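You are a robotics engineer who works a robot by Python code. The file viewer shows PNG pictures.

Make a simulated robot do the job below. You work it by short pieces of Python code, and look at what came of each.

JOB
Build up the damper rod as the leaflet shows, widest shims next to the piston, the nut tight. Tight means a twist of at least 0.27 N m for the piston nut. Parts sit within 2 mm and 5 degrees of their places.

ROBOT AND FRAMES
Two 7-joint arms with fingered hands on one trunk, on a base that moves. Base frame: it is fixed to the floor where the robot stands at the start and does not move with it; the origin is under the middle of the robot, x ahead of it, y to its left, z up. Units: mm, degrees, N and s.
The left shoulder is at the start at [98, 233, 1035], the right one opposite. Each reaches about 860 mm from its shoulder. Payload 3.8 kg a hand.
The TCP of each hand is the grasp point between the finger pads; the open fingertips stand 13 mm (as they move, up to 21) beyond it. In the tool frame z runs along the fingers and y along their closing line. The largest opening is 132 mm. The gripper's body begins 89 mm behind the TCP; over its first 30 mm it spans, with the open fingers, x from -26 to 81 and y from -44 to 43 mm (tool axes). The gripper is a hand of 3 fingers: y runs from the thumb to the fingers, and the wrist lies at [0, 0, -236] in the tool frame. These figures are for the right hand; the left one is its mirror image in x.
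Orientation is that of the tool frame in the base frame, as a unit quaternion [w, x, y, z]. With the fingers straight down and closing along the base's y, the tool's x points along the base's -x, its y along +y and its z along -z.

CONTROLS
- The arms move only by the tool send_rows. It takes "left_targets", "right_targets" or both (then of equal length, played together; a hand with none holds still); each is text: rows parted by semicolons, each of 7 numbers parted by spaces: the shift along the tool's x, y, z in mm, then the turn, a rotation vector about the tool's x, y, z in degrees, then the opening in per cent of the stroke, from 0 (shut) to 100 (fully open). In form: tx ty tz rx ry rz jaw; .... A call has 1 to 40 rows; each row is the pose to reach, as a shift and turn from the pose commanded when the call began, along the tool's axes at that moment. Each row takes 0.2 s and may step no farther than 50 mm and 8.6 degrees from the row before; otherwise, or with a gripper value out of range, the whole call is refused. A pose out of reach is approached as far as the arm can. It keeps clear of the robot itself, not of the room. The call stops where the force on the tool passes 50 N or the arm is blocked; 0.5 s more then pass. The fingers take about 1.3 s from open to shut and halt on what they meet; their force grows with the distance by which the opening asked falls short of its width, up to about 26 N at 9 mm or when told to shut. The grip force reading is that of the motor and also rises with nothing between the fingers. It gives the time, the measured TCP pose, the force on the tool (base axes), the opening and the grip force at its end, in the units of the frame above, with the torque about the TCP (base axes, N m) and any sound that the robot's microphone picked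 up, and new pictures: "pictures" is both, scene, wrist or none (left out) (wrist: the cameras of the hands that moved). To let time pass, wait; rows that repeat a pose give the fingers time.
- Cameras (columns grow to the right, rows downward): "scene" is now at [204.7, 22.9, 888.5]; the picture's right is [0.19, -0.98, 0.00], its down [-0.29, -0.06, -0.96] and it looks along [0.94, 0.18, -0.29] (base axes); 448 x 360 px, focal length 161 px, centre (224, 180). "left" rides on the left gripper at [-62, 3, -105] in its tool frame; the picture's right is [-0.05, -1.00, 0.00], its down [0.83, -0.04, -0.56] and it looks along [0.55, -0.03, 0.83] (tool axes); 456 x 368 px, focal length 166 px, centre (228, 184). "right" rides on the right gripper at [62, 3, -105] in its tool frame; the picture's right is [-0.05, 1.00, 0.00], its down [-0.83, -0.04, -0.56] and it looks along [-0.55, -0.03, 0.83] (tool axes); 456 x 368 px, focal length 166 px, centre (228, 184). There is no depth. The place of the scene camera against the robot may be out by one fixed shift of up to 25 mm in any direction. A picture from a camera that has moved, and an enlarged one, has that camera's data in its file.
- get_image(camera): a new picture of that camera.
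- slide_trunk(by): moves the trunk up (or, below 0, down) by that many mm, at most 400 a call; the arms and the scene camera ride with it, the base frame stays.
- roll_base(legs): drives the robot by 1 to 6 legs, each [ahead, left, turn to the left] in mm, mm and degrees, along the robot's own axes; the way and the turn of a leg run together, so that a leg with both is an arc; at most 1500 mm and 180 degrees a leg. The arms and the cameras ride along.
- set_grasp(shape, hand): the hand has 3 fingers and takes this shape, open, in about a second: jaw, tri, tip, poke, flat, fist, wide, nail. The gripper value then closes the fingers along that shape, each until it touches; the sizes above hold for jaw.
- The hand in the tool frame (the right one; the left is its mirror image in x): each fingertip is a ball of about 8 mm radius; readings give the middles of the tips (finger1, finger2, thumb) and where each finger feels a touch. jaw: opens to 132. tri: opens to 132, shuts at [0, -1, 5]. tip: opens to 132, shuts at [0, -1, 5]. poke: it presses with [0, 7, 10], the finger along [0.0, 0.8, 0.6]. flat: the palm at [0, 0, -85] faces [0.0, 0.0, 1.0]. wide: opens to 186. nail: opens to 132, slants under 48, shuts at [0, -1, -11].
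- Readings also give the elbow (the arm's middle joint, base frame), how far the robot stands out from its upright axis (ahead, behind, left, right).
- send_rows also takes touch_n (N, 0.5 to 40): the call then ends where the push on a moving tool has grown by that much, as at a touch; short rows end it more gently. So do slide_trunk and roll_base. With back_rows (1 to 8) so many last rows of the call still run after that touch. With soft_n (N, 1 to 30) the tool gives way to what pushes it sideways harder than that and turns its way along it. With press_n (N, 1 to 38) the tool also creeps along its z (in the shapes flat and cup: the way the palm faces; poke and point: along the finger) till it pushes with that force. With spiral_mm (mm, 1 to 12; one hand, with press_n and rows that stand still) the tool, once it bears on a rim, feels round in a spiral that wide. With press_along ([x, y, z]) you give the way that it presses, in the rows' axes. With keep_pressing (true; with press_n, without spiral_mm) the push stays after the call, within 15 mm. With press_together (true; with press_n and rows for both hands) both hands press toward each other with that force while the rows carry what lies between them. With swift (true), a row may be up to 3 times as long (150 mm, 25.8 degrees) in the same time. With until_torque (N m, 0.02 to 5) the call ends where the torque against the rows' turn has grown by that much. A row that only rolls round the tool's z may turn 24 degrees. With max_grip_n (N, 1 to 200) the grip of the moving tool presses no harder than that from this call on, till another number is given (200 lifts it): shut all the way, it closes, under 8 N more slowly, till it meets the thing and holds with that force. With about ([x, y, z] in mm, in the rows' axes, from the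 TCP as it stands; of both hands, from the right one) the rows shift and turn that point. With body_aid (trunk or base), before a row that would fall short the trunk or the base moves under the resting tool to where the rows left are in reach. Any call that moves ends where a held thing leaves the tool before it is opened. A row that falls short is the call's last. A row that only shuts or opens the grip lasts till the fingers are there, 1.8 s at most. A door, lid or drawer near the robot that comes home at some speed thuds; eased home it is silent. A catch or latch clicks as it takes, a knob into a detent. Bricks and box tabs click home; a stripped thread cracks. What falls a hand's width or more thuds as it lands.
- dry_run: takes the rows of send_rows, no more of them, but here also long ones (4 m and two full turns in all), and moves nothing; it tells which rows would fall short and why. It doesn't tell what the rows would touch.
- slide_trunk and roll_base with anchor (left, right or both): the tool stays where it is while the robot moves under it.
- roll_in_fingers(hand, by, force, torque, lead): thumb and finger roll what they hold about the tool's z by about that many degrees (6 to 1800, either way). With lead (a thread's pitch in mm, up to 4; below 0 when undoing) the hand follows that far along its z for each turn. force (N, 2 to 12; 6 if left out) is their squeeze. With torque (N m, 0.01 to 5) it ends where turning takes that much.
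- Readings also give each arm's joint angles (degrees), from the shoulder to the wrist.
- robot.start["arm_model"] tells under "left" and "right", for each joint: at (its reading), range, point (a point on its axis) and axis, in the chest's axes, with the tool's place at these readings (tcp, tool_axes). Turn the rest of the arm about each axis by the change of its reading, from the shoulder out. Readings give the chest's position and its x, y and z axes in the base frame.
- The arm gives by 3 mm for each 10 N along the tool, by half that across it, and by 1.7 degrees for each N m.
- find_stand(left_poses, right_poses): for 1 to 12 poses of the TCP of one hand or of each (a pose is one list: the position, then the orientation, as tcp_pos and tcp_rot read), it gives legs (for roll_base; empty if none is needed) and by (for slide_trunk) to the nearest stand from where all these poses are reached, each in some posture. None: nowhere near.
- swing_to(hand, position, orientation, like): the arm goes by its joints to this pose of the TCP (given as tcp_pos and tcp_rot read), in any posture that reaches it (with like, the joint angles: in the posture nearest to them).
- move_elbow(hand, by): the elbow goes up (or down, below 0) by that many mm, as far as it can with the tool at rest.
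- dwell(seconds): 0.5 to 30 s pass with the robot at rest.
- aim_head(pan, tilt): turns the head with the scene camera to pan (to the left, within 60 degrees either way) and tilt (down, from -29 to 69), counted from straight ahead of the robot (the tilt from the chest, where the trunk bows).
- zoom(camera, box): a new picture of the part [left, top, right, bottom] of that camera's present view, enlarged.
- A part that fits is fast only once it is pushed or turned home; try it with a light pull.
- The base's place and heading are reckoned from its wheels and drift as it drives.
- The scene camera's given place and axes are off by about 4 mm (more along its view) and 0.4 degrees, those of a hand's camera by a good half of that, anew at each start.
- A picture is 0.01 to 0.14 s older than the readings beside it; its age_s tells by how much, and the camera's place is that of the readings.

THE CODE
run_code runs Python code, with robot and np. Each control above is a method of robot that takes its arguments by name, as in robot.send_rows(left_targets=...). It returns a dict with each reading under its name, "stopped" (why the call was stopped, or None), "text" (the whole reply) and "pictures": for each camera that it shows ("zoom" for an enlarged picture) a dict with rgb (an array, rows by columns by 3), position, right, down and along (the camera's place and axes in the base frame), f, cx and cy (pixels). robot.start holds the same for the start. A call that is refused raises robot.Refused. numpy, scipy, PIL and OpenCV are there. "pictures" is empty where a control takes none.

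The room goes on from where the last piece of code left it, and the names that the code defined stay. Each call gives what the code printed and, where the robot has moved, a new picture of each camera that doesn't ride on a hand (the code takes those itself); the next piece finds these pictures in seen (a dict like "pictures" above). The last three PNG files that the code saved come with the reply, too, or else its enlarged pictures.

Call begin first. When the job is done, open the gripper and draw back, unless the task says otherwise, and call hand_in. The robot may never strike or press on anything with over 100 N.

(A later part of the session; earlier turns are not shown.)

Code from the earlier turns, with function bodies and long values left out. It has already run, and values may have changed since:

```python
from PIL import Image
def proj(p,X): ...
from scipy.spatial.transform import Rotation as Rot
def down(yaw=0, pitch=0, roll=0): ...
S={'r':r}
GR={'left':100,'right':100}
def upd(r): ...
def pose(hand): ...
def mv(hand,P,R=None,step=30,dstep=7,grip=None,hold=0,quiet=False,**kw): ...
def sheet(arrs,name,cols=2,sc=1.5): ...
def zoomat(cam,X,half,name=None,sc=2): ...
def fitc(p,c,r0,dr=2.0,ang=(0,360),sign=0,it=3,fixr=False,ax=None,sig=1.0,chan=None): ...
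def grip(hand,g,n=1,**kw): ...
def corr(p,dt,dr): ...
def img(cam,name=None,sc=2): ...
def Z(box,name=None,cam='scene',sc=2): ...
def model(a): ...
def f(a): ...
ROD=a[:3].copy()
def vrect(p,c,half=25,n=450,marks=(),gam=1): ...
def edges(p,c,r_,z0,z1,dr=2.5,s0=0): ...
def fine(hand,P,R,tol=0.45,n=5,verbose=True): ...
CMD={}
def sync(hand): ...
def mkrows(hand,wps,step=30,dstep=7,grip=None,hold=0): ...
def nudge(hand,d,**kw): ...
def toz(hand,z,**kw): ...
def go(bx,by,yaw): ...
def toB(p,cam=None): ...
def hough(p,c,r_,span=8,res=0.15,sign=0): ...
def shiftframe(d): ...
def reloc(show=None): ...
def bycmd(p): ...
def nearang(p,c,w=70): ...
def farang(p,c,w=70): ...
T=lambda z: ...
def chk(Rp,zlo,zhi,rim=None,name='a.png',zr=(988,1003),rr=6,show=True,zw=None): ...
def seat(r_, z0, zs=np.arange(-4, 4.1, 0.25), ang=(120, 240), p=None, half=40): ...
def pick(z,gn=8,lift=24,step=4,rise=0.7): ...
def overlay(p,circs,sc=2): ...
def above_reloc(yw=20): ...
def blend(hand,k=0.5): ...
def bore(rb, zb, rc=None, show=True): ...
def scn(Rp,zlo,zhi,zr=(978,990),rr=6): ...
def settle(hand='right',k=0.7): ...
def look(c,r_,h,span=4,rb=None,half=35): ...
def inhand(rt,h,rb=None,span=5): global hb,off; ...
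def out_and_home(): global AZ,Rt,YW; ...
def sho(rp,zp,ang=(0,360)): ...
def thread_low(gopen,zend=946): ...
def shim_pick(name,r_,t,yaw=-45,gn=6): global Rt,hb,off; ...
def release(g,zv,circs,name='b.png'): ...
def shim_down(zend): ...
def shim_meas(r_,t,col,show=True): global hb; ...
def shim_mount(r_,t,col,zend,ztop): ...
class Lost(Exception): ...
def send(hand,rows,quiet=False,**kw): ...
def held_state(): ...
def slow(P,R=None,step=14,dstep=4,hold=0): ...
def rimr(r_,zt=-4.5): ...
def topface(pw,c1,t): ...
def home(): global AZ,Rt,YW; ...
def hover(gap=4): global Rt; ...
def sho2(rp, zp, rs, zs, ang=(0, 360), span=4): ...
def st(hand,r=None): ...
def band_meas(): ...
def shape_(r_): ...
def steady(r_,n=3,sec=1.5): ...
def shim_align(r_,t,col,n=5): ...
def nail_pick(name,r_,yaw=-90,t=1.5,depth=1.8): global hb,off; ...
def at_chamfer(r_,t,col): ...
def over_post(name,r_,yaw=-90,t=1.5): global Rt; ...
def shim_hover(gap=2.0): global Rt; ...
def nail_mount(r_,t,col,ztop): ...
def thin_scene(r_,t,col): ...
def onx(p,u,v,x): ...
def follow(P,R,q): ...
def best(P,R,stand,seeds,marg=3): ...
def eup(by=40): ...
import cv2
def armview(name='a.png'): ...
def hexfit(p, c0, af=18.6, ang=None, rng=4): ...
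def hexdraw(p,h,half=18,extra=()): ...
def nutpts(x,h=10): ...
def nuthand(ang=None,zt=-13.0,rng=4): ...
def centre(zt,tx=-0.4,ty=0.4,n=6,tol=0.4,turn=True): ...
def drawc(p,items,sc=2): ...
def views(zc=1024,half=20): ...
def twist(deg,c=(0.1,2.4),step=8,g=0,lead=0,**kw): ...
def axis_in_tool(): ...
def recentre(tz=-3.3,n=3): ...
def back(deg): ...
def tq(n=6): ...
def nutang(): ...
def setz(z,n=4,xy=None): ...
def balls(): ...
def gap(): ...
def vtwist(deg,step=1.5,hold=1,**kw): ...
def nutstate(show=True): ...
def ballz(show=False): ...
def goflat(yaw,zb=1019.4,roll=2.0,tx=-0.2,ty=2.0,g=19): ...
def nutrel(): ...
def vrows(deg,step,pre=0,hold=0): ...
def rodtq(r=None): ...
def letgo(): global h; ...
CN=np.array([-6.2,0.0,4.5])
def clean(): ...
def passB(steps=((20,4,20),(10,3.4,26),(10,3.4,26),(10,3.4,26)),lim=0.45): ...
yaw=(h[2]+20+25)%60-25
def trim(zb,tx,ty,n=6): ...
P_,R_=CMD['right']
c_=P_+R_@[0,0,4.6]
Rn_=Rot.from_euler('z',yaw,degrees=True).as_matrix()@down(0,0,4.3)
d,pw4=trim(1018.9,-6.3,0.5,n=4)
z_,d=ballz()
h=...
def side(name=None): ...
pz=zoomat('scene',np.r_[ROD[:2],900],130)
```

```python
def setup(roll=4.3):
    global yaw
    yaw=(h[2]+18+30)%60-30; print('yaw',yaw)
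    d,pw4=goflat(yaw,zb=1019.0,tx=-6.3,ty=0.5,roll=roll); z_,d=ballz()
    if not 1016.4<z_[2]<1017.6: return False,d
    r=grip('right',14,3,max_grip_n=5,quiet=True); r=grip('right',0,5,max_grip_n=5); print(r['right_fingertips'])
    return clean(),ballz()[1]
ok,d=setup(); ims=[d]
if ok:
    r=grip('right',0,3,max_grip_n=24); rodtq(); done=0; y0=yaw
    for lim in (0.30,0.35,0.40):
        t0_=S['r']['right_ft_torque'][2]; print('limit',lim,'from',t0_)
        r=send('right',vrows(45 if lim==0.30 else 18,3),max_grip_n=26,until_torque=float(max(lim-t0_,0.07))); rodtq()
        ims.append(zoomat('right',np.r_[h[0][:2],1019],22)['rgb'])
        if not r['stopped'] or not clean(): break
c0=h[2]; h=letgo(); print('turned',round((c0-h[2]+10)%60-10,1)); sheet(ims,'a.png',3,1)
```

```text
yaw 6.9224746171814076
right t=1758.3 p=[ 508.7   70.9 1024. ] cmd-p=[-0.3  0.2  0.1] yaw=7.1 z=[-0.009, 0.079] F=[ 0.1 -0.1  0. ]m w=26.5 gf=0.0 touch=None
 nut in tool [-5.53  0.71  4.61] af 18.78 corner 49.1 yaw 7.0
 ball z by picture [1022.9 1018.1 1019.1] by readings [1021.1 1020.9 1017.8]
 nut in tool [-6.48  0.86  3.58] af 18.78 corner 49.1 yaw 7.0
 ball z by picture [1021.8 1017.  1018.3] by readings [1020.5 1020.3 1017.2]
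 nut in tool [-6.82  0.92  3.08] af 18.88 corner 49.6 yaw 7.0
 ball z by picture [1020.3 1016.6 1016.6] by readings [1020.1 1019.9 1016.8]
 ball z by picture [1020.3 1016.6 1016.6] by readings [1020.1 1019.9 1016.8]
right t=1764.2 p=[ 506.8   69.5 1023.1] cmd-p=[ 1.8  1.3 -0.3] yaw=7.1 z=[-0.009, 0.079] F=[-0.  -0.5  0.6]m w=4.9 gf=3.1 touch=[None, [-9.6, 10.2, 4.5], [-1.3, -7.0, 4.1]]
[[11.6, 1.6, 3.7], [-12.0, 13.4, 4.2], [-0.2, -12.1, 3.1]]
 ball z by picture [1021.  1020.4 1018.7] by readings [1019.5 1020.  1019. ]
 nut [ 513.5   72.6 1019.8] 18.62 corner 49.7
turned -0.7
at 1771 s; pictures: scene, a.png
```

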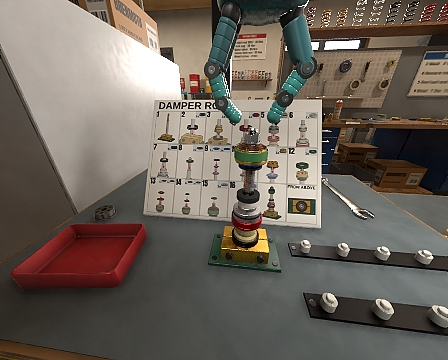

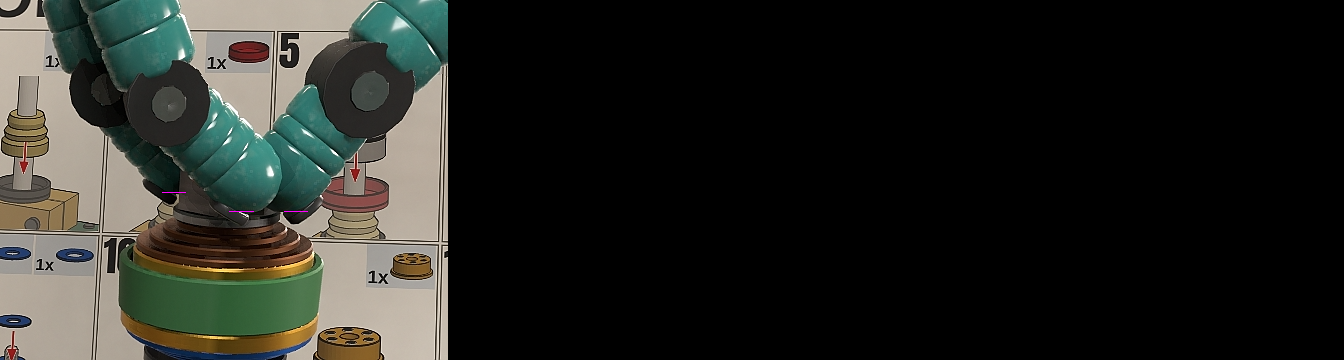

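```python
def setup(roll=4.0,lag=18):
    global yaw
    yaw=(h[2]+lag+30)%60-30; print('yaw',yaw)
    d,pw4=goflat(yaw,zb=1019.35,tx=-6.3,ty=0.5,roll=roll); z_,d=ballz()
    if not 1016.85<z_[2]<1017.9: d,pw4=trim(1019.35,-6.3,0.5,n=4); z_,d=ballz()
    if not 1016.85<z_[2]<1017.9: return False,d
    r=grip('right',14,3,max_grip_n=5,quiet=True); r=grip('right',0,5,max_grip_n=5); print(r['right_fingertips'])
    return clean(),ballz()[1]
def probe(lims=(0.30,0.35,0.40),first=45):
    global h
    ok,d=setup(); ims=[d]
    if ok:
        r=grip('right',0,3,max_grip_n=24); rodtq()
        for k,lim in enumerate(lims):
            t0_=S['r']['right_ft_torque'][2]; print('limit',lim,'from',t0_)
            r=send('right',vrows(first if k==0 else 18,3),max_grip_n=26,until_torque=float(max(lim-t0_,0.07))); rodtq()
            ims.append(zoomat('right',np.r_[h[0][:2],1019],22)['rgb'])
            if not r['stopped'] or not clean(): break
    c0=h[2]; h=letgo(); print('turned',round((c0-h[2]+10)%60-10,1)); sheet(ims,'a.png',3,1); return ok
probe()
```

```text
yaw 7.665863263732987
right t=1775.2 p=[ 506.3   71.3 1025. ] cmd-p=[ 0.3 -0.1 -0. ] yaw=7.4 z=[-0.01, 0.07] F=[ 0.   0.3 -0. ]m w=23.8 gf=0.0 touch=None
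 nut in tool [-7.06  0.43  5.41] af 18.74 corner 49.8 yaw 7.6
 ball z by picture [1022.7 1018.4 1020.3] by readings [1020.5 1021.6 1019.5]
 nut in tool [-6.33  0.51  3.8 ] af 18.8 corner 49.9 yaw 7.5
 ball z by picture [1020.4 1017.  1017.9] by readings [1019.1 1020.2 1018.1]
 nut in tool [-6.22  0.51  3.7 ] af 18.81 corner 49.9 yaw 7.5
 ball z by picture [1020.8 1017.  1018.1] by readings [1019.1 1020.2 1018.1]
 nut in tool [-6.12  0.58  2.48] af 18.76 corner 49.9 yaw 7.5
 ball z by picture [1019.3 1014.4 1016.7] by readings [1016.4 1017.5 1015.4]
 nut in tool [-7.01  0.53  3.43] af 18.74 corner 50.0 yaw 7.5
 ball z by picture [1020.5 1017.3 1018.2] by readings [1019.3 1020.4 1018.3]
 nut in tool [-6.35  0.6   2.91] af 18.83 corner 49.8 yaw 7.5
 ball z by picture [1019.3 1015.8 1017. ] by readings [1017.9 1019.  1016.9]
 ball z by picture [1019.3 1015.8 1017. ] by readings [1017.9 1019.  1016.9]
right t=1784.6 p=[ 508.1   70.4 1022.7] cmd-p=[-0.1  0.3 -0.2] yaw=7.4 z=[-0.011, 0.068] F=[ 0.  -0.   0.4]m w=5.6 gf=5.6 touch=None
[[11.5, 2.2, 4.1], [-12.3, 12.8, 5.0], [0.5, -12.0, 3.9]]
 ball z by picture [1020.6 1020.1 1018.6] by readings [1018.8 1018.6 1018. ]
 nut [ 514.4   72.3 1019.8] 18.61 corner 50.6
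turned -0.9
at 1792 s; pictures: scene, a.png
```

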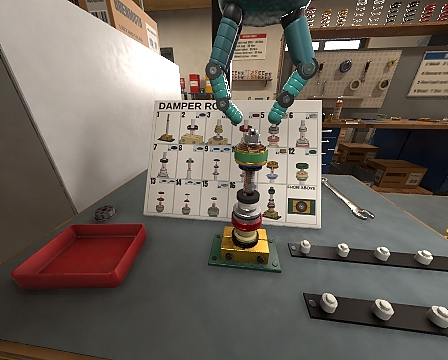

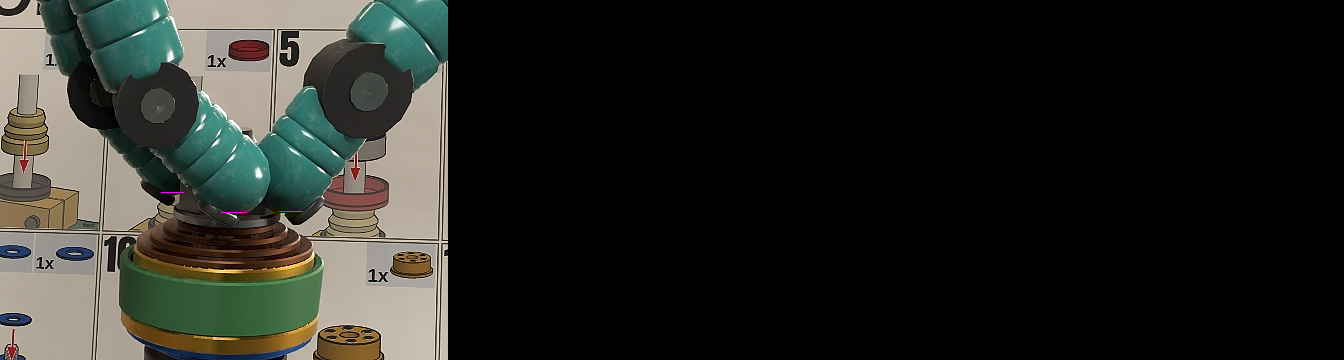

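```python
def setup(roll=4.0,lag=18,tx=-5.7,f0=8):
    global yaw,CN
    yaw=(h[2]+lag+30)%60-30; print('yaw',yaw); CN=np.array([tx,0.3,4.5])
    d,pw4=goflat(yaw,zb=1019.5,tx=tx,ty=0.3,roll=roll); z_,d=ballz()
    if not 1016.85<z_[2]<1018.1: d,pw4=trim(1019.5,tx,0.3,n=4); z_,d=ballz()
    if not 1016.85<z_[2]<1018.1: return False,d
    r=grip('right',14,3,max_grip_n=5,quiet=True); r=grip('right',0,5,max_grip_n=f0); print(r['right_fingertips'])
    if not clean(): r=grip('right',0,5,max_grip_n=13); print(r['right_fingertips'])
    return clean(),ballz()[1]
probe()
```

```text
yaw 8.551419741930545
right t=1795.7 p=[ 509.6   70.7 1025. ] cmd-p=[-0.2  0.1  0. ] yaw=8.6 z=[-0.014, 0.069] F=[0.1 0.1 0.2]m w=25.9 gf=0.0 touch=None
 nut in tool [-4.61  0.03  5.41] af 18.68 corner 50.7 yaw 8.6
 ball z by picture [1023.4 1018.9 1020. ] by readings [1021.6 1021.4 1019.4]
 nut in tool [-5.32  0.19  3.83] af 18.65 corner 50.9 yaw 8.5
 ball z by picture [1022.1 1017.9 1019.6] by readings [1019.9 1019.7 1017.8]
 nut in tool [-5.23  0.23  2.64] af 18.62 corner 50.9 yaw 8.5
 ball z by picture [1021.1 1016.3 1018. ] by readings [1018.8 1018.7 1016.8]
 nut in tool [-5.63  0.13  2.04] af 18.56 corner 50.8 yaw 8.5
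 ball z by picture [1020.4 1015.8 1017.3] by readings [1017.7 1017.6 1015.7]
 ball z by picture [1020.4 1015.8 1017.3] by readings [1017.7 1017.6 1015.7]
right t=1802.7 p=[ 508.6   71.8 1020.8] cmd-p=[-0.2 -0.2  0.7] yaw=8.5 z=[-0.011, 0.066] F=[ 0.1 -0.3  0.2]m w=10.7 gf=8.2 touch=[None, [-10.2, 8.8, 3.7], [-1.7, -8.9, 4.8]]
[[12.3, 1.5, 3.0], [-12.1, 15.3, 4.9], [-0.3, -14.0, 3.0]]
 ball z by picture [1020.2 1020.3 1019.3] by readings [1017.9 1016.9 1016.9]
right t=1803.5 p=[ 508.7   69.3 1021.9] cmd-p=[-0.2  2.4 -0.7] yaw=8.5 z=[-0.011, 0.066] F=[ 0.1 -2.5  0. ]m w=8.2 gf=23.7 touch=[None, [-10.1, 10.0, 5.3], [-0.4, -8.1, 2.6]]
  torque about the rod 0.024 tips [[12.0, -5.6, 0.4], [-12.1, 15.3, 4.9], [-0.8, -12.1, 3.1]]
limit 0.3 from 0.01
right t=1807.7 p=[ 508.2   74.8 1027.5] cmd-p=[ 0.9  1.2 -6.3] yaw=-36.1 z=[0.048, 0.057] F=[-2.  -3.1 11.3] w=7.2 gf=26.0 touch=[None, [-8.5, 10.4, 10.7], [-0.6, -9.7, 8.8]]
  torque about the rod 0.151 tips [[12.0, -5.6, 0.4], [-11.6, 11.8, 4.2], [0.2, -10.0, 1.5]]
 nut [ 514.2   72.7 1019.8] 18.63 corner 43.5
turned 7.1
at 1817 s; pictures: scene, a.png
```

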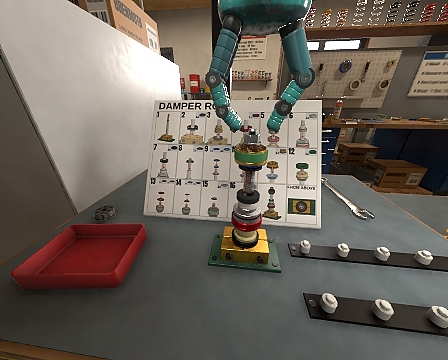

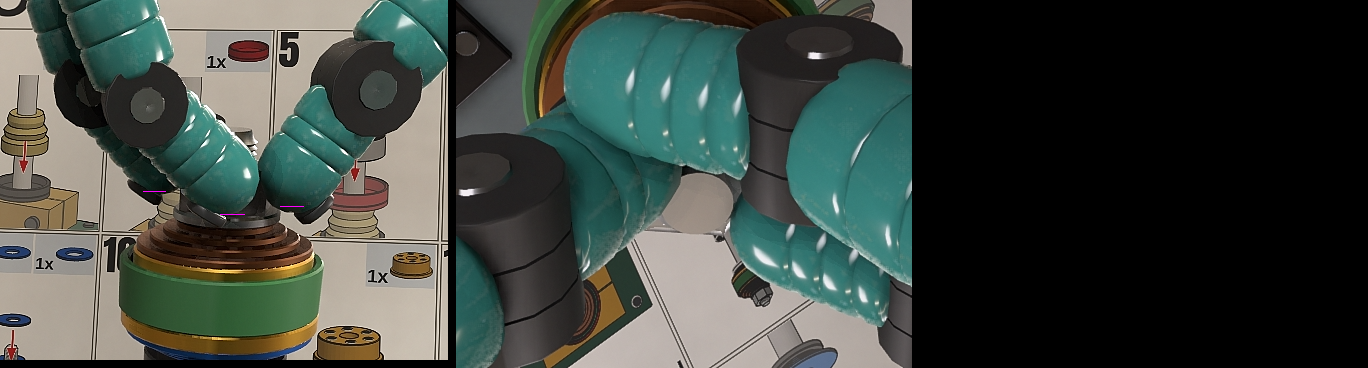

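```python
V0=side()
mv('right',(514,71,1085),down(0),hold=2,quiet=True)
r=upd(robot.set_grasp(shape='nail',hand='right')); GR['right']=100
r=grip('right',20,7,max_grip_n=5); print(r['right_fingertips'])
yaw=(h[2]+30)%60-30; Rt=Rot.from_euler('z',yaw,degrees=True).as_matrix()@down(0,0,1.0); print(yaw)
Pt=np.r_[h[0][:2],1010.6]-Rt@[-0.4,0.6,-2.9]
mv('right',Pt+[0,0,25],Rt,step=8,hold=3,quiet=True); settle(); settle()
mv('right',Pt+[0,0,2.0],Rt,step=3,hold=4,touch_n=2.5); settle(k=0.5)
def nview():
    hh,pw4,o4=nutrel(); pz=zoomat('scene',np.r_[ROD[:2],1014],34); v,el=vrect(pz,np.r_[ROD[:2],1014],30); v=cv2.resize(v,(900,900),interpolation=cv2.INTER_CUBIC)
    P_,R_=pose('right'); T_=P_+np.array(S['r']['right_fingertips'])@R_.T
    # marks: where each nail's underside would be if it stood level with the washer's top
    for X in T_:
        X=np.r_[X[:2],1009.5]; o=pz['position']; n=np.r_[(ROD-o)[:2],0]; n/=np.linalg.norm(n); Y=o+(X-o)*((ROD-o)@n)/((X-o)@n)
        u=450+15*((Y-ROD)@np.array([n[1],-n[0],0])); w=450-15*(Y[2]-1014); cv2.line(v,(int(u-45),int(w)),(int(u+45),int(w)),(255,0,255),1)
    sheet([v,cv2.resize(pw4['rgb'],None,fx=1.2,fy=1.2)],'a.png',2,1); print(' balls',np.round(T_[:,2],1)); return o4
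o4=nview()
```

```text
cam [ 290.76   79.44 1055.16]
right t=1822.6 p=[ 512.7   70.6 1085.4] cmd-p=[ 0.8  0.2 -0.3] yaw=0.1 z=[0.004, 0.002] F=[0.1 0.2 0. ]m w=25.8 gf=0.1 touch=None
[[11.7, 20.9, -9.6], [-11.5, 20.4, -9.2], [-0.4, -23.5, -11.5]]
-16.52742901501358
right t=1828.5 p=[ 515.5   71.9 1008.7] cmd-p=[-1.8  0.5  1. ] yaw=-16.5 z=[0.004, 0.013] F=[-0.2 -0.1 -0. ]m w=25.8 gf=0.0 touch=None
 nut in tool [  2.01   0.53 -10.55] af 18.46 corner 43.3 yaw -16.5
 balls [1018.7 1018.3 1020. ]
at 1829 s; pictures: scene, a.png
```

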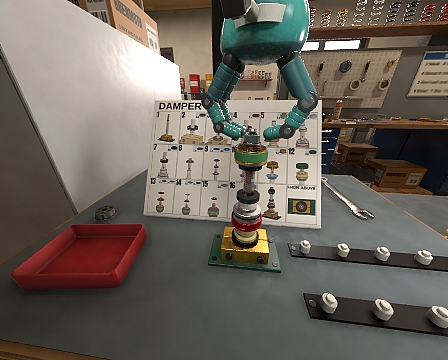

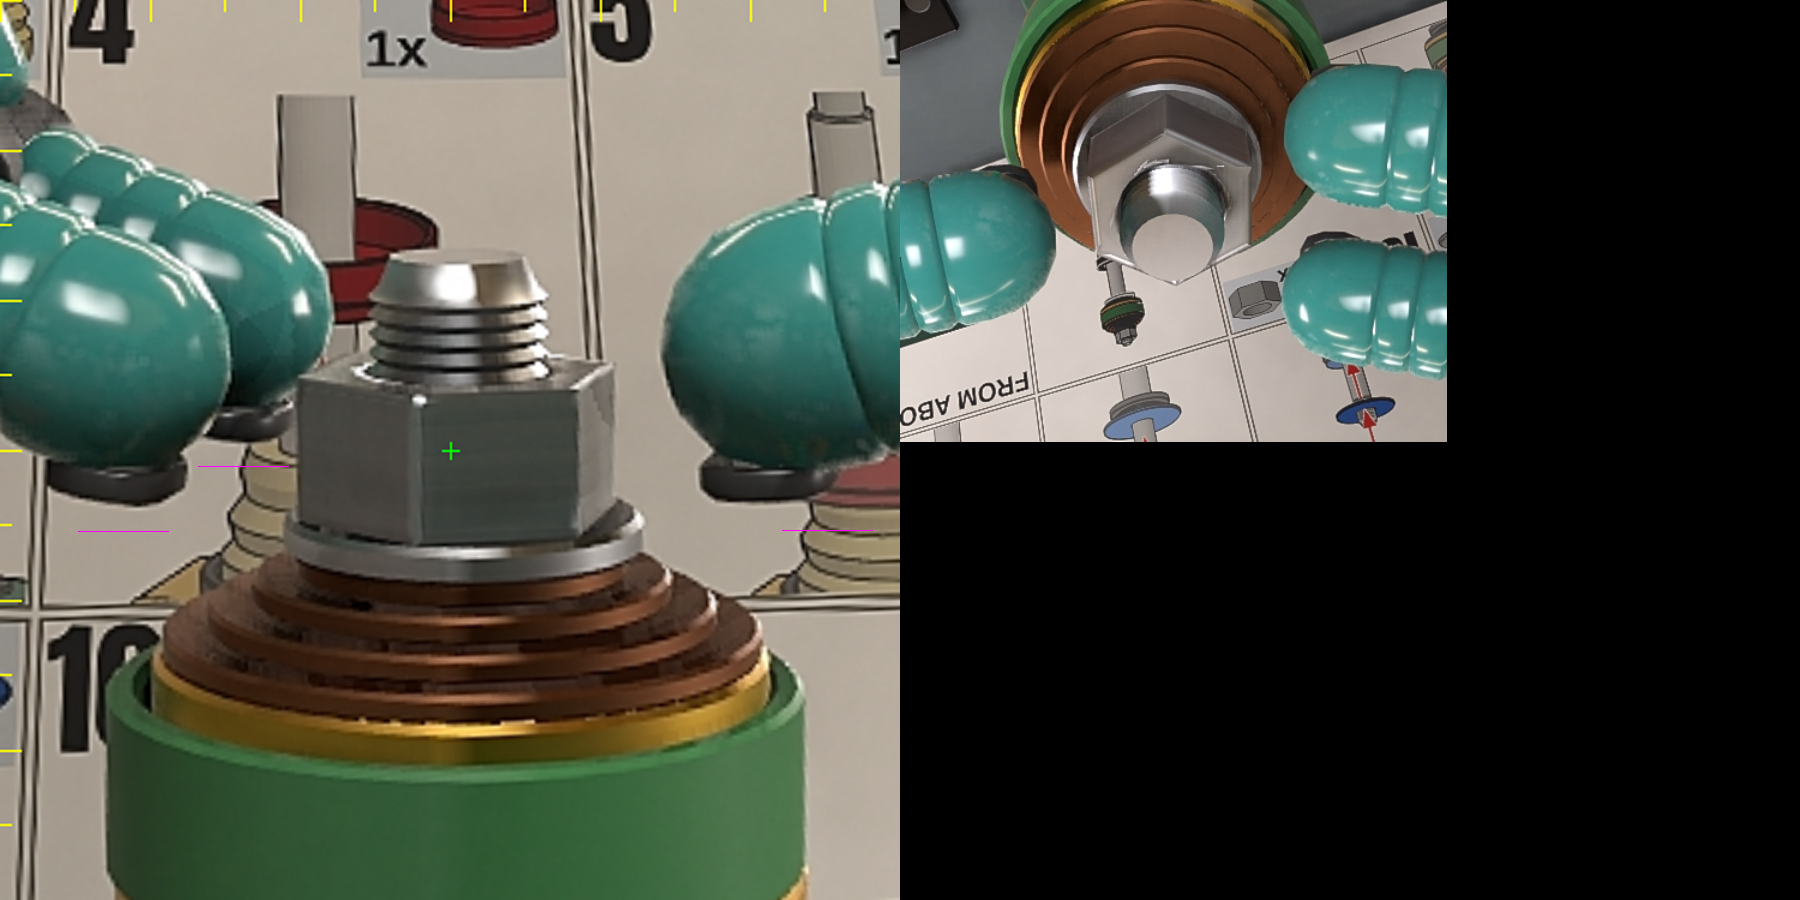

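```python
P_,R_=CMD['right']; nudge('right',R_@[2.1,0,0]+[0,0,-1.9],step=1,hold=5); o4=nview()
```

```text
right t=1830.7 p=[ 512.9   72.6 1008.3] cmd-p=[ 0.1 -0.  -1.2] yaw=-16.5 z=[0.004, 0.013] F=[-0.1  0.2 -0. ]m w=25.8 gf=0.1 touch=None
 nut in tool [ -3.76   0.41 -11.99] af 18.19 corner 44.9 yaw -16.5
 balls [1018.2 1017.8 1019.5]
at 1831 s; pictures: scene, a.png
```

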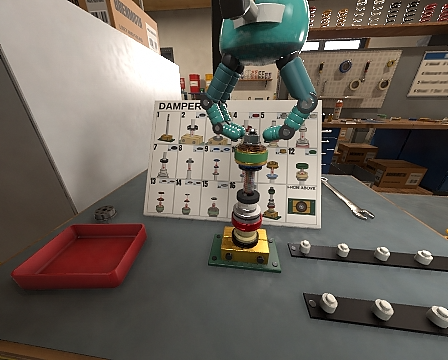

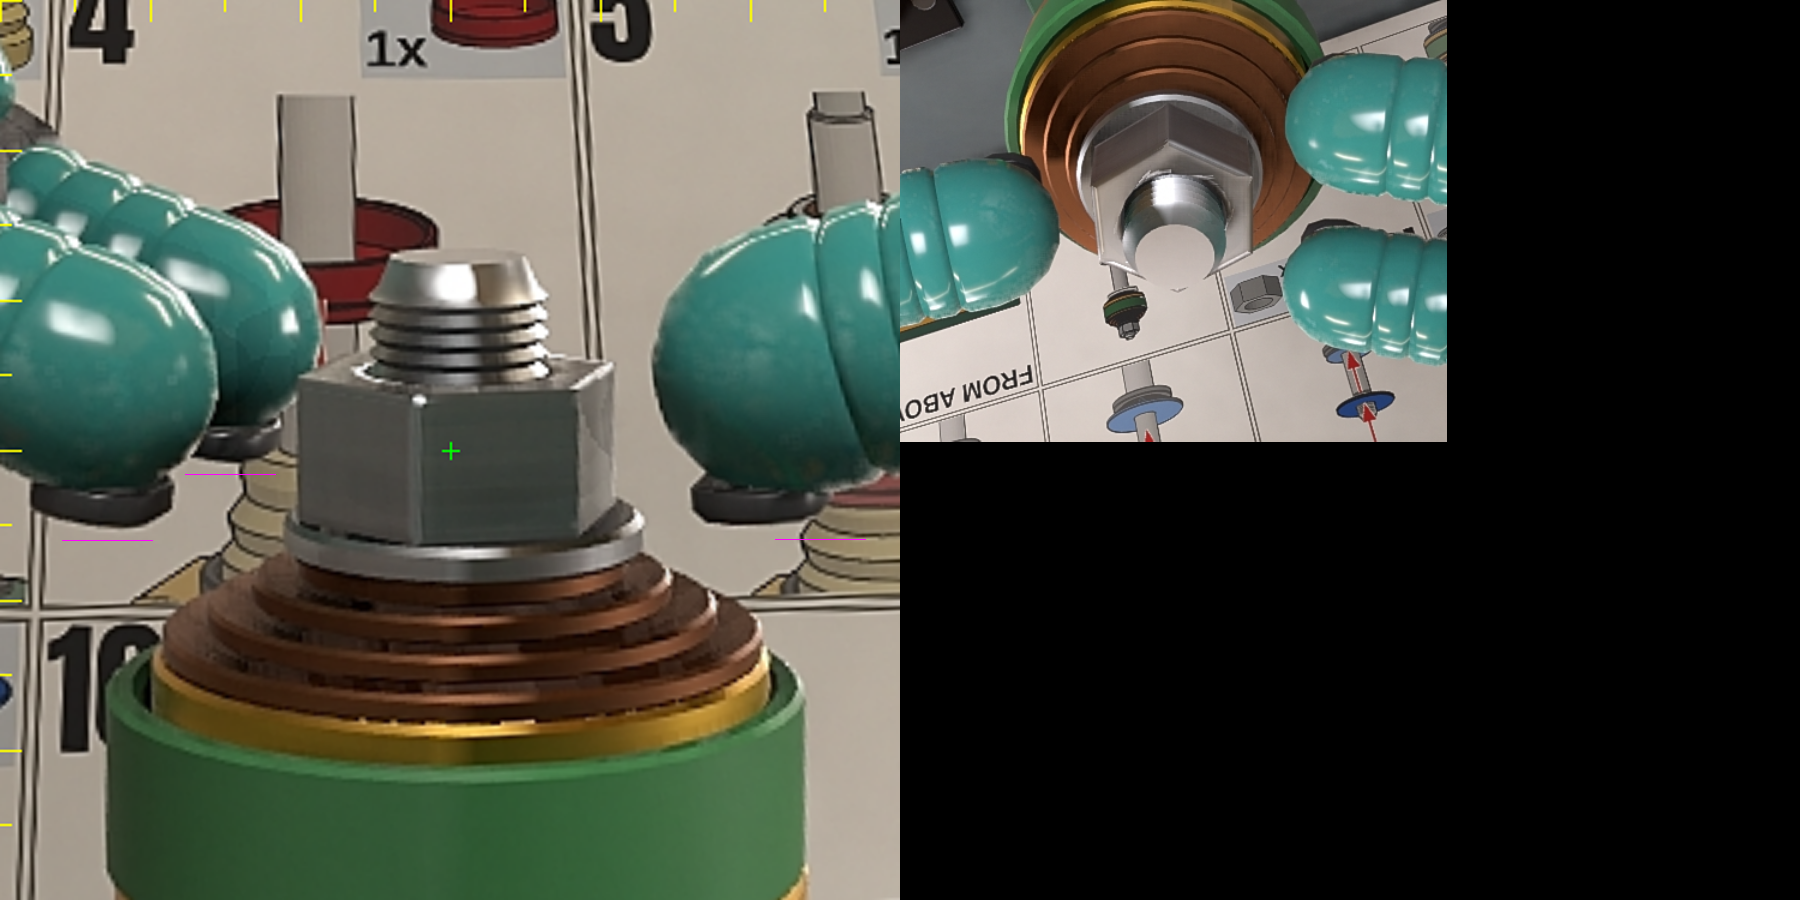

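```python
nudge('right',(0,0,-0.7),step=1,hold=5)
r=grip('right',0,6,max_grip_n=6); print(r['right_fingertips'],gap()); o4=nview()
```

```text
right t=1832.0 p=[ 512.7   72.5 1006.4] cmd-p=[0.3 0.1 0.5] yaw=-16.5 z=[0.004, 0.013] F=[-0.2  0.3  0.2]m w=25.8 gf=0.1 touch=None
right t=1834.2 p=[ 512.9   72.9 1006.2] cmd-p=[-0.1 -0.4  0.5] yaw=-16.5 z=[0.004, 0.013] F=[0.3 0.9 0. ]m w=10.9 gf=4.1 touch=[[7.0, 7.3, -7.0], [-6.4, 8.6, -6.2], [0.5, -10.3, -12.5]]
[[12.3, 11.6, -11.9], [-11.7, 12.9, -9.7], [0.0, -17.1, -11.7]] 29.35
 nut in tool [ -1.4   -0.22 -13.1 ] af 18.88 corner 45.4 yaw -16.5
 balls [1018.3 1016.1 1017.7]
at 1834 s; pictures: scene, a.png
```

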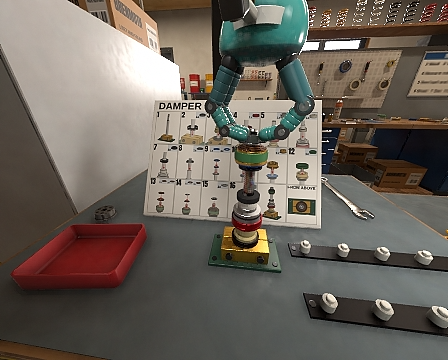

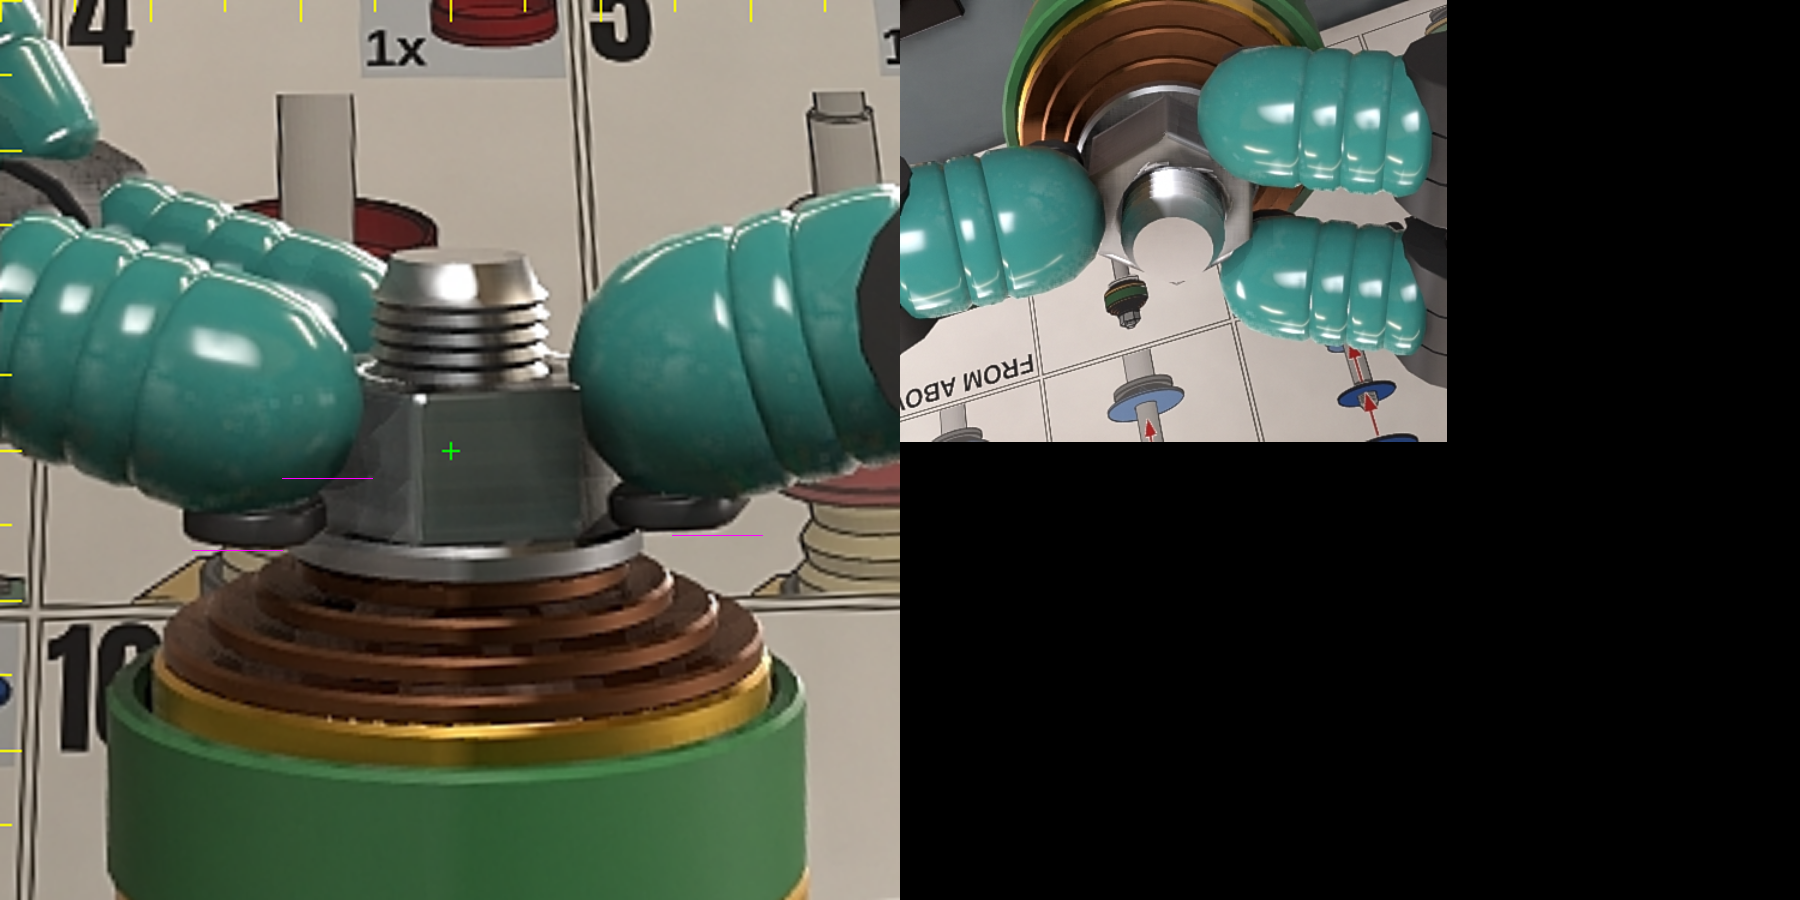

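```python
CN=np.array([-0.8,0.0,-8.0])
r=grip('right',0,4,max_grip_n=22); rodtq(); print(gap())
if gap()>24:
    r=send('right',vrows(24,3),until_torque=0.32); rodtq()
o4=nview()
```

```text
right t=1835.5 p=[ 513.    72.8 1006.4] cmd-p=[-0.1 -0.1  0.1] yaw=-16.5 z=[0.007, 0.018] F=[0.9 0.9 0.2]m w=8.9 gf=19.7 touch=[[7.2, 6.3, -5.1], [-6.5, 7.7, -3.6], [0.7, -9.9, -10.1]]
  torque about the rod -0.031 tips [[11.9, 11.0, -10.2], [-11.7, 12.9, -9.7], [-0.1, -16.6, -12.5]]
28.55
right t=1838.5 p=[ 512.2   72.3 1007.4] cmd-p=[ 0.9  0.7 -0.9] yaw=-40.2 z=[0.014, 0.019] F=[-3.2  2.3 -0.3] w=8.5 gf=21.7 touch=[[7.3, 5.7, -7.0], [-7.3, 8.1, -3.2], [0.1, -10.4, -10.4]]
  torque about the rod 0.151 tips [[11.7, 9.2, -11.0], [-11.9, 14.2, -10.1], [-0.1, -16.6, -12.5]]
 nut in tool [ -2.7    0.87 -13.09] af 18.56 corner 38.4 yaw -40.5
 balls [1018.6 1017.8 1019.5]
at 1838 s; pictures: scene, a.png
```

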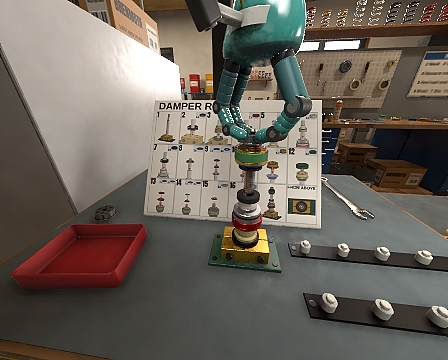

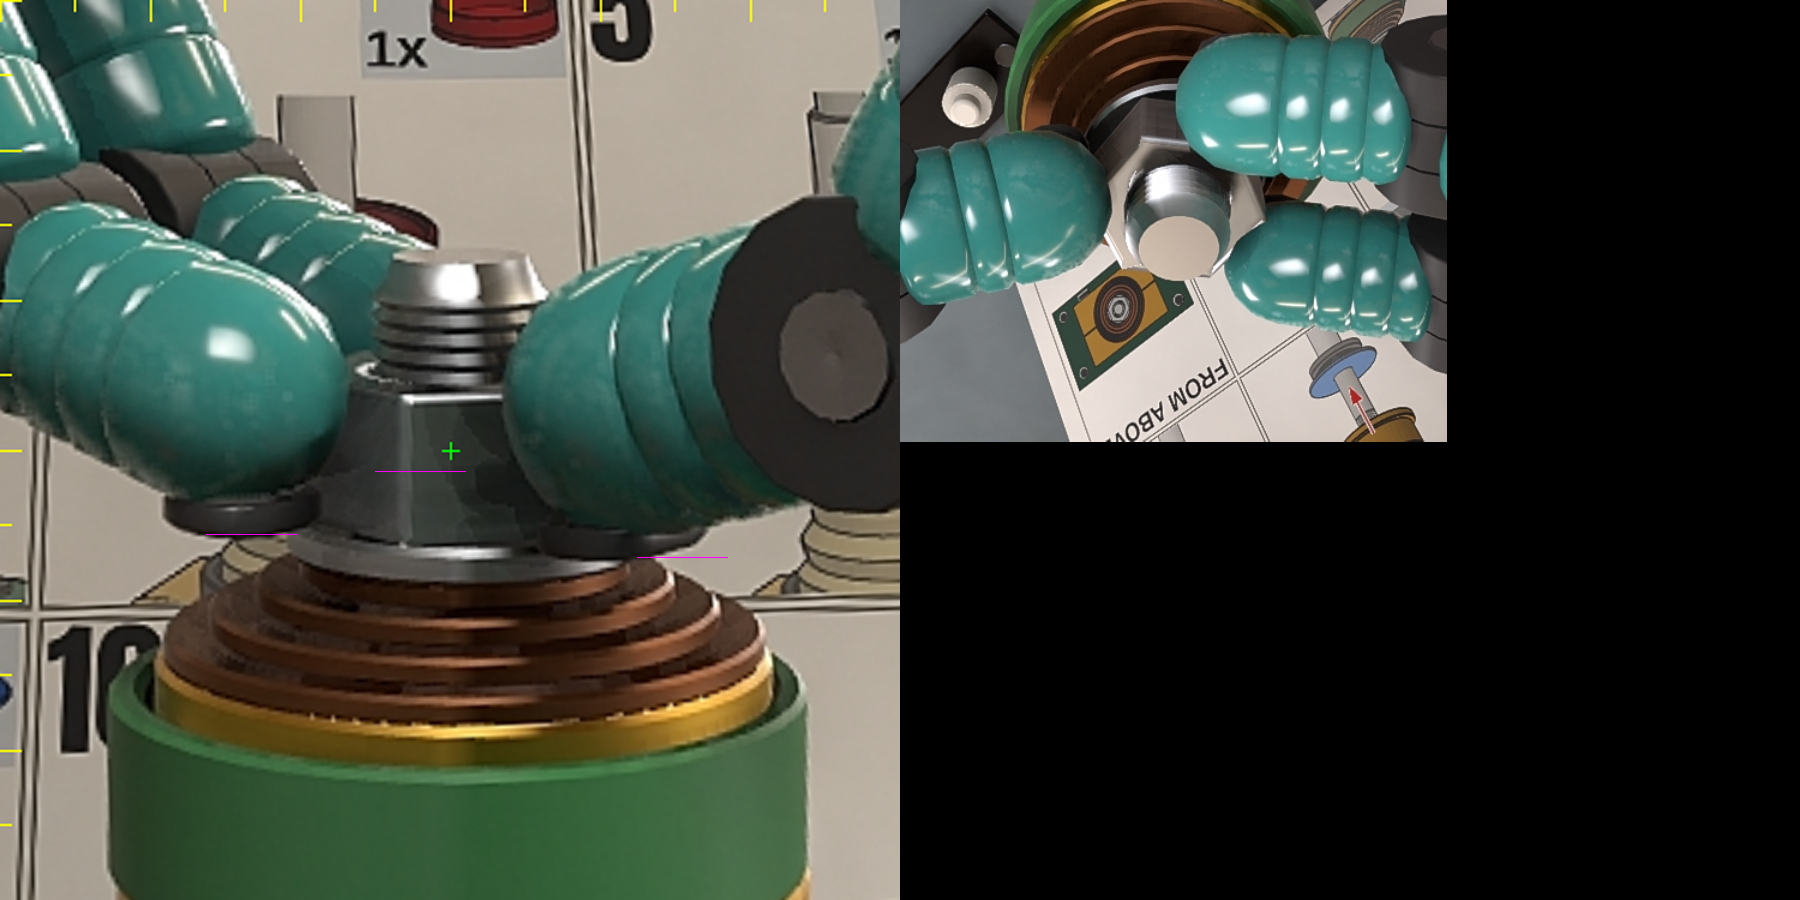

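```python
def nailh():
    # height of the thumb nail's underside over the washer's top, from the scene picture
    P_,R_=pose('right'); X=P_+R_@(np.array(S['r']['right_fingertips'][2])+[0,2.5,0])
    pz=zoomat('scene',np.r_[ROD[:2],1014],36); im=pz['rgb'].astype(float); dark=(im.max(-1)<75)&(im[...,0]<im[...,2]*1.45+6)
    u,v=proj(pz,np.r_[X[:2],1009.5]); k=pz['f']/((X-pz['position'])@pz['along']); u0,u1=int(u-2.5*k),int(u+2.5*k)
    rows=np.where(dark[:int(v+3.0*k),u0:u1].mean(1)>0.6)[0]; vb=rows.max()+0.5
    hh=onx(pz,u,vb,X[0]-4.0)[2]-1009.5; d=pz['rgb'].copy(); cv2.line(d,(u0,int(vb)),(u1,int(vb)),(255,0,255),1); print(' nail above washer',round(hh,1)); return hh,d
def letgo():
    global h
    r=grip('right',24,7,max_grip_n=5,quiet=True); upd(robot.dwell(seconds=1.0)); sync('right')
    P_,R_=CMD['right']; mv('right',np.r_[P_[:2],1040],R_,step=6,hold=2,quiet=True); mv('right',(514,71,1040),down(0),hold=3,quiet=True); settle(); settle()
    h=nutstate(False); return h
def nsetup(yaw,tx,ty=-0.3,hn=1.4,roll=1.0):
    global CN
    CN=np.array([tx,ty,-8.0]); Rt=Rot.from_euler('z',yaw,degrees=True).as_matrix()@down(0,0,roll); Pt=np.r_[h[0][:2],1009.5+hn]-Rt@[tx,ty,-2.9]
    mv('right',Pt+[0,0,20],Rt,step=6,hold=2,grip=21,quiet=True); settle(k=0.5)
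    mv('right',Pt+[0,0,2.0],Rt,step=3,hold=4,quiet=True,touch_n=2.5); settle(k=0.5); st('right')
    for i in range(6):
        P_,R_=CMD['right']; pw=bycmd(zoomat('right',np.r_[h[0][:2],1012],28))
        c=fitc(pw,hough(pw,np.r_[h[0][:2],1006.9],11,3),11,0.5) if False else None
        hh,pw4,o4=nutrel(); z_,d=nailh()
        o4=R_.T@(np.r_[hh[0][:2],1014]-P_)
        e=R_@np.r_[(o4-[tx,ty,0])[:2],0]; e[2]=hn-z_
        if abs((hh[2]-h[2]+30)%60-30)>1.3 or hh[1]<18.3: e[:2]=np.clip(e[:2],-0.5,0.5)
        if np.abs(e[:2]).max()<0.8 and abs(e[2])<0.55: break
        if i<5: nudge('right',np.clip(e*0.6,-2,2),hold=5,quiet=True)
    return z_,d,pw4
h=letgo(); yaw=(h[2]-18+30)%60-30; print(yaw)
z_,d,pw4=nsetup(yaw,5.6); sheet([d,pw4['rgb']],'a.png',2,1.5)
```

```text
nut [ 514.7   71.9 1019.8] 18.93 corner 38.3
20.305478690894972
right t=1850.9 p=[ 520.5   75.9 1010.1] cmd-p=[-0.2 -0.5 -0. ] yaw=20.3 z=[-0.007, 0.012] F=[ 0.  -0.3  0.3]m w=27.2 gf=0.1 touch=None
 nut in tool [ 5.68 -0.3  -9.53] af 18.5 corner 37.9 yaw 20.3
 nail above washer 2.7
 nut in tool [  6.2   -0.43 -10.78] af 18.92 corner 38.5 yaw 20.3
 nail above washer 2.1
 nut in tool [  6.53  -0.37 -11.27] af 18.82 corner 38.3 yaw 20.3
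 nail above washer 2.1
 nut in tool [  4.74   0.48 -11.67] af 18.82 corner 38.2 yaw 20.3
 nail above washer 0.8
 nut in tool [  5.27  -0.76 -10.99] af 18.87 corner 38.3 yaw 20.3
 nail above washer 1.8
at 1856 s; pictures: scene, a.png
```

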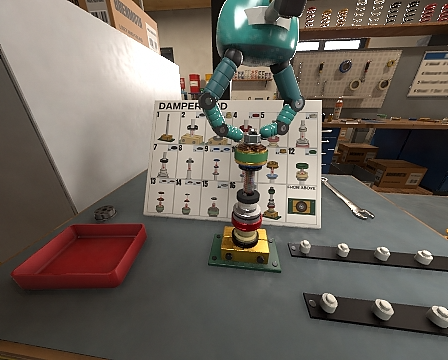

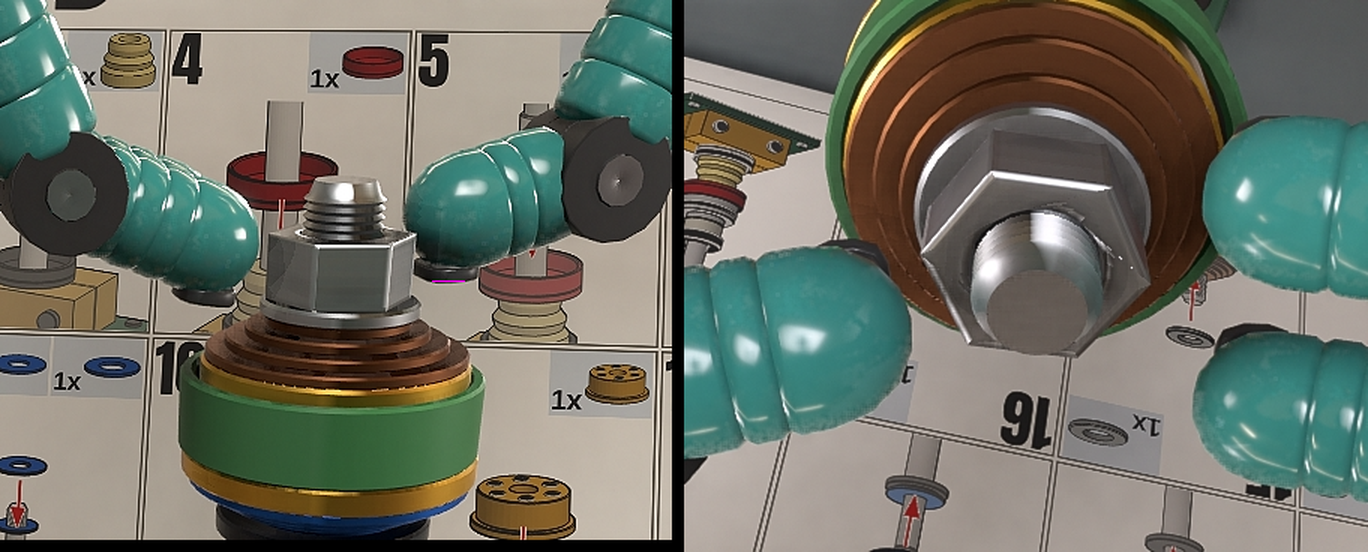

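```python
r=grip('right',0,6,max_grip_n=8); print(r['right_fingertips'])
r=grip('right',0,4,max_grip_n=20); rodtq(); ims=[zoomat('right',np.r_[h[0][:2],1019],22)['rgb']]
for k in range(3):
    t0_=S['r']['right_ft_torque'][2]
    r=send('right',vrows(10,2.5),until_torque=float(max(0.36-t0_,0.1))); t_=rodtq(); ims.append(zoomat('right',np.r_[h[0][:2],1019],22)['rgb'])
    tc=r.get('right_touch')
    if r['stopped'] or not tc or tc[0] is None or tc[2] is None or r['right_fingertips'][0][1]-r['right_fingertips'][2][1]<24: break
ims.append(nailh()[1]); sheet(ims,'a.png',3,1)
```

```text
right t=1858.2 p=[ 519.4   74.8 1009.4] cmd-p=[ 0.1  0.2 -0.8] yaw=20.2 z=[-0.007, 0.012] F=[0.  0.2 0.2]m w=8.0 gf=6.7 touch=[[8.7, 8.5, -6.8], [-5.3, 1.9, -9.2], [4.2, -10.7, -5.0]]
[[11.8, 13.6, -9.5], [-11.8, 5.2, -11.7], [-0.3, -16.2, -10.8]]
right t=1859.1 p=[ 518.3   73.9 1009.6] cmd-p=[ 1.1  1.1 -1. ] yaw=20.3 z=[-0.007, 0.012] F=[ 0.4 -1.2  1.4]m w=4.5 gf=20.6 touch=[[7.3, 8.4, -4.3], None, [5.1, -10.0, -4.3]]
  torque about the rod 0.013 tips [[11.8, 13.6, -9.5], [-12.2, -2.0, -15.8], [0.1, -16.3, -11.8]]
right t=1860.5 p=[ 520.7   73.  1007.7] cmd-p=[-0.9  1.   0.9] yaw=11.0 z=[-0.002, 0.02] F=[ 1.9 -0.7  2.5] w=4.3 gf=20.4 touch=[[7.0, 9.6, -3.2], None, [4.9, -10.0, -3.9]]
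  torque about the rod 0.233 tips [[12.4, 15.6, -11.1], [-11.7, -2.8, -15.4], [0.1, -16.3, -11.8]]
right t=1861.5 p=[ 520.    71.6 1009.8] cmd-p=[-0.1  1.6 -1.2] yaw=1.0 z=[-0.002, 0.021] F=[ 0.4 -1.2  2.3] w=3.9 gf=19.6 touch=[[7.4, 10.7, -3.4], None, [5.1, -9.6, -3.5]]
  torque about the rod 0.283 tips [[12.4, 15.6, -11.1], [-11.7, -2.8, -15.4], [0.1, -16.3, -11.8]]
right t=1862.6 p=[ 520.1   71.  1008.6] cmd-p=[-0.2  1.2  0. ] yaw=-9.0 z=[-0.0, 0.021] F=[ 1.9 -1.9  2.9] w=3.9 gf=20.2 touch=[[6.9, 10.1, -3.1], None, [4.7, -10.0, -3.9]]
  torque about the rod 0.28 tips [[12.6, 15.3, -8.8], [-11.7, -2.8, -15.4], [0.1, -16.3, -11.8]]
 nail above washer 2.5
at 1863 s; pictures: scene, a.png
```

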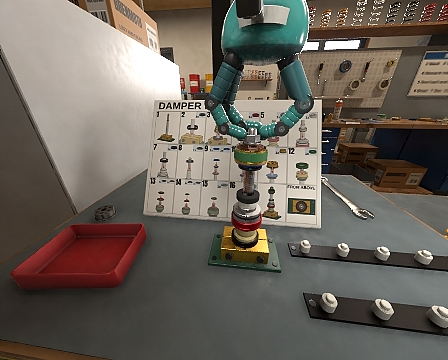

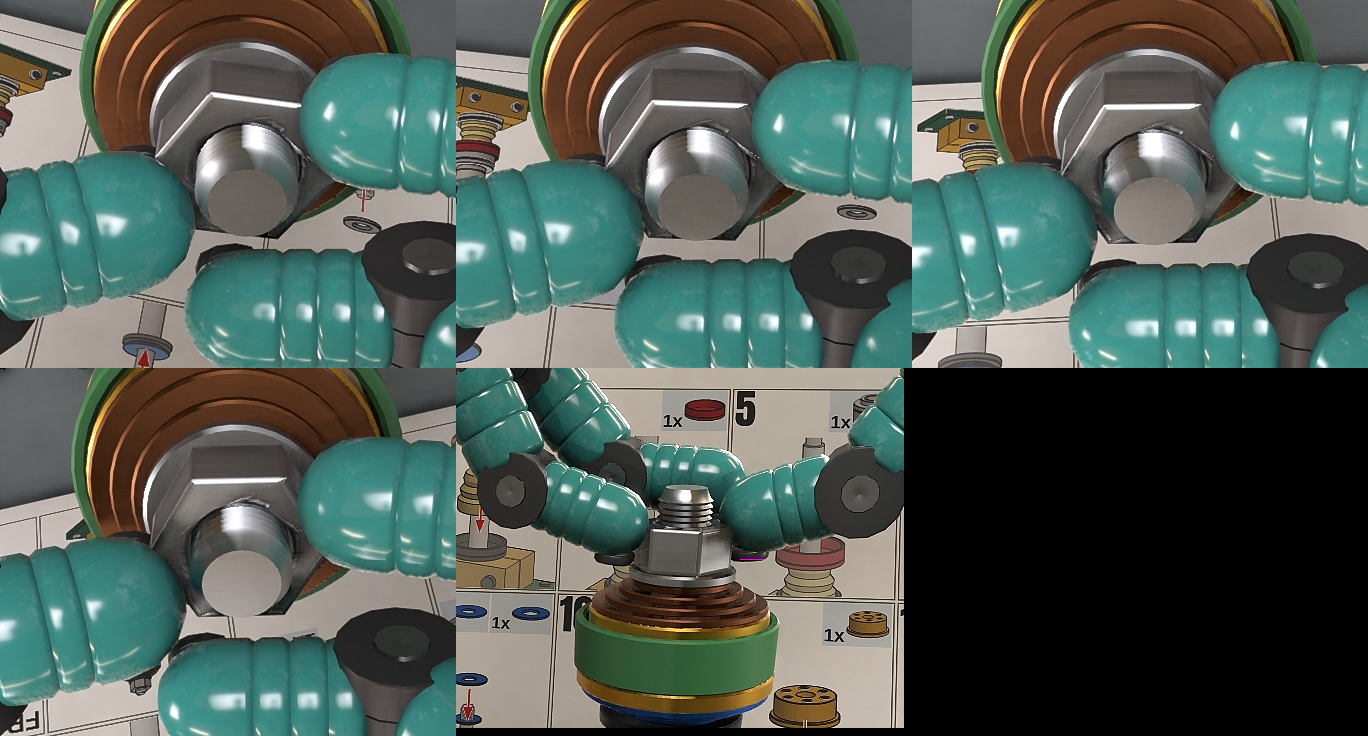

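```python
ims=[]; LOG=[]
def okgrip(r):
    tc=r.get('right_touch'); return bool(tc) and tc[0] is not None and tc[2] is not None and r['right_fingertips'][0][1]-r['right_fingertips'][2][1]>26 and abs(r['right_force'][2])<9
for k in range(5):
    t0_=S['r']['right_ft_torque'][2]
    r=send('right',vrows(12,3),max_grip_n=22,until_torque=float(max(0.46-t0_,0.1))); t_=rodtq(); LOG.append(round(t_,3)); ims.append(zoomat('right',np.r_[h[0][:2],1019],22)['rgb'])
    if r['stopped'] or not okgrip(r) or t_>0.37 or t_<0.2: break
print(LOG); ims.append(nailh()[1]); sheet(ims,'a.png',3,1)
```

```text
right t=1863.8 p=[ 519.8   69.5 1009.8] cmd-p=[-0.1  1.5 -1.2] yaw=-21.0 z=[0.002, 0.018] F=[-0.1 -2.7  3.1] w=3.9 gf=21.5 touch=[[6.9, 10.4, -2.6], None, [4.5, -10.2, -3.3]]
  torque about the rod 0.306 tips [[12.6, 15.3, -8.8], [-11.7, -2.8, -15.4], [0.5, -15.2, -10.2]]
right t=1864.8 p=[ 519.3   69.1 1009.1] cmd-p=[-0.1  0.8 -0.5] yaw=-32.8 z=[0.002, 0.017] F=[-1.5 -1.8  3. ] w=3.8 gf=22.3 touch=[[6.7, 11.5, -3.0], None, [4.9, -10.1, -3.4]]
  torque about the rod 0.367 tips [[12.6, 15.3, -8.8], [-11.7, -2.8, -15.4], [0.5, -15.2, -10.2]]
right t=1865.9 p=[ 519.5   67.3 1009.2] cmd-p=[-1.   1.7 -0.6] yaw=-44.8 z=[0.007, 0.016] F=[ 0.3 -1.6  3.1] w=3.7 gf=22.1 touch=[[6.9, 10.6, -3.2], None, [5.4, -9.9, -3.0]]
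  torque about the rod 0.384 tips [[12.6, 15.3, -8.8], [-11.7, -2.8, -15.4], [0.5, -15.2, -10.2]]
[np.float64(0.306), np.float64(0.367), np.float64(0.384)]
 nail above washer 2.0
at 1866 s; pictures: scene, a.png
```

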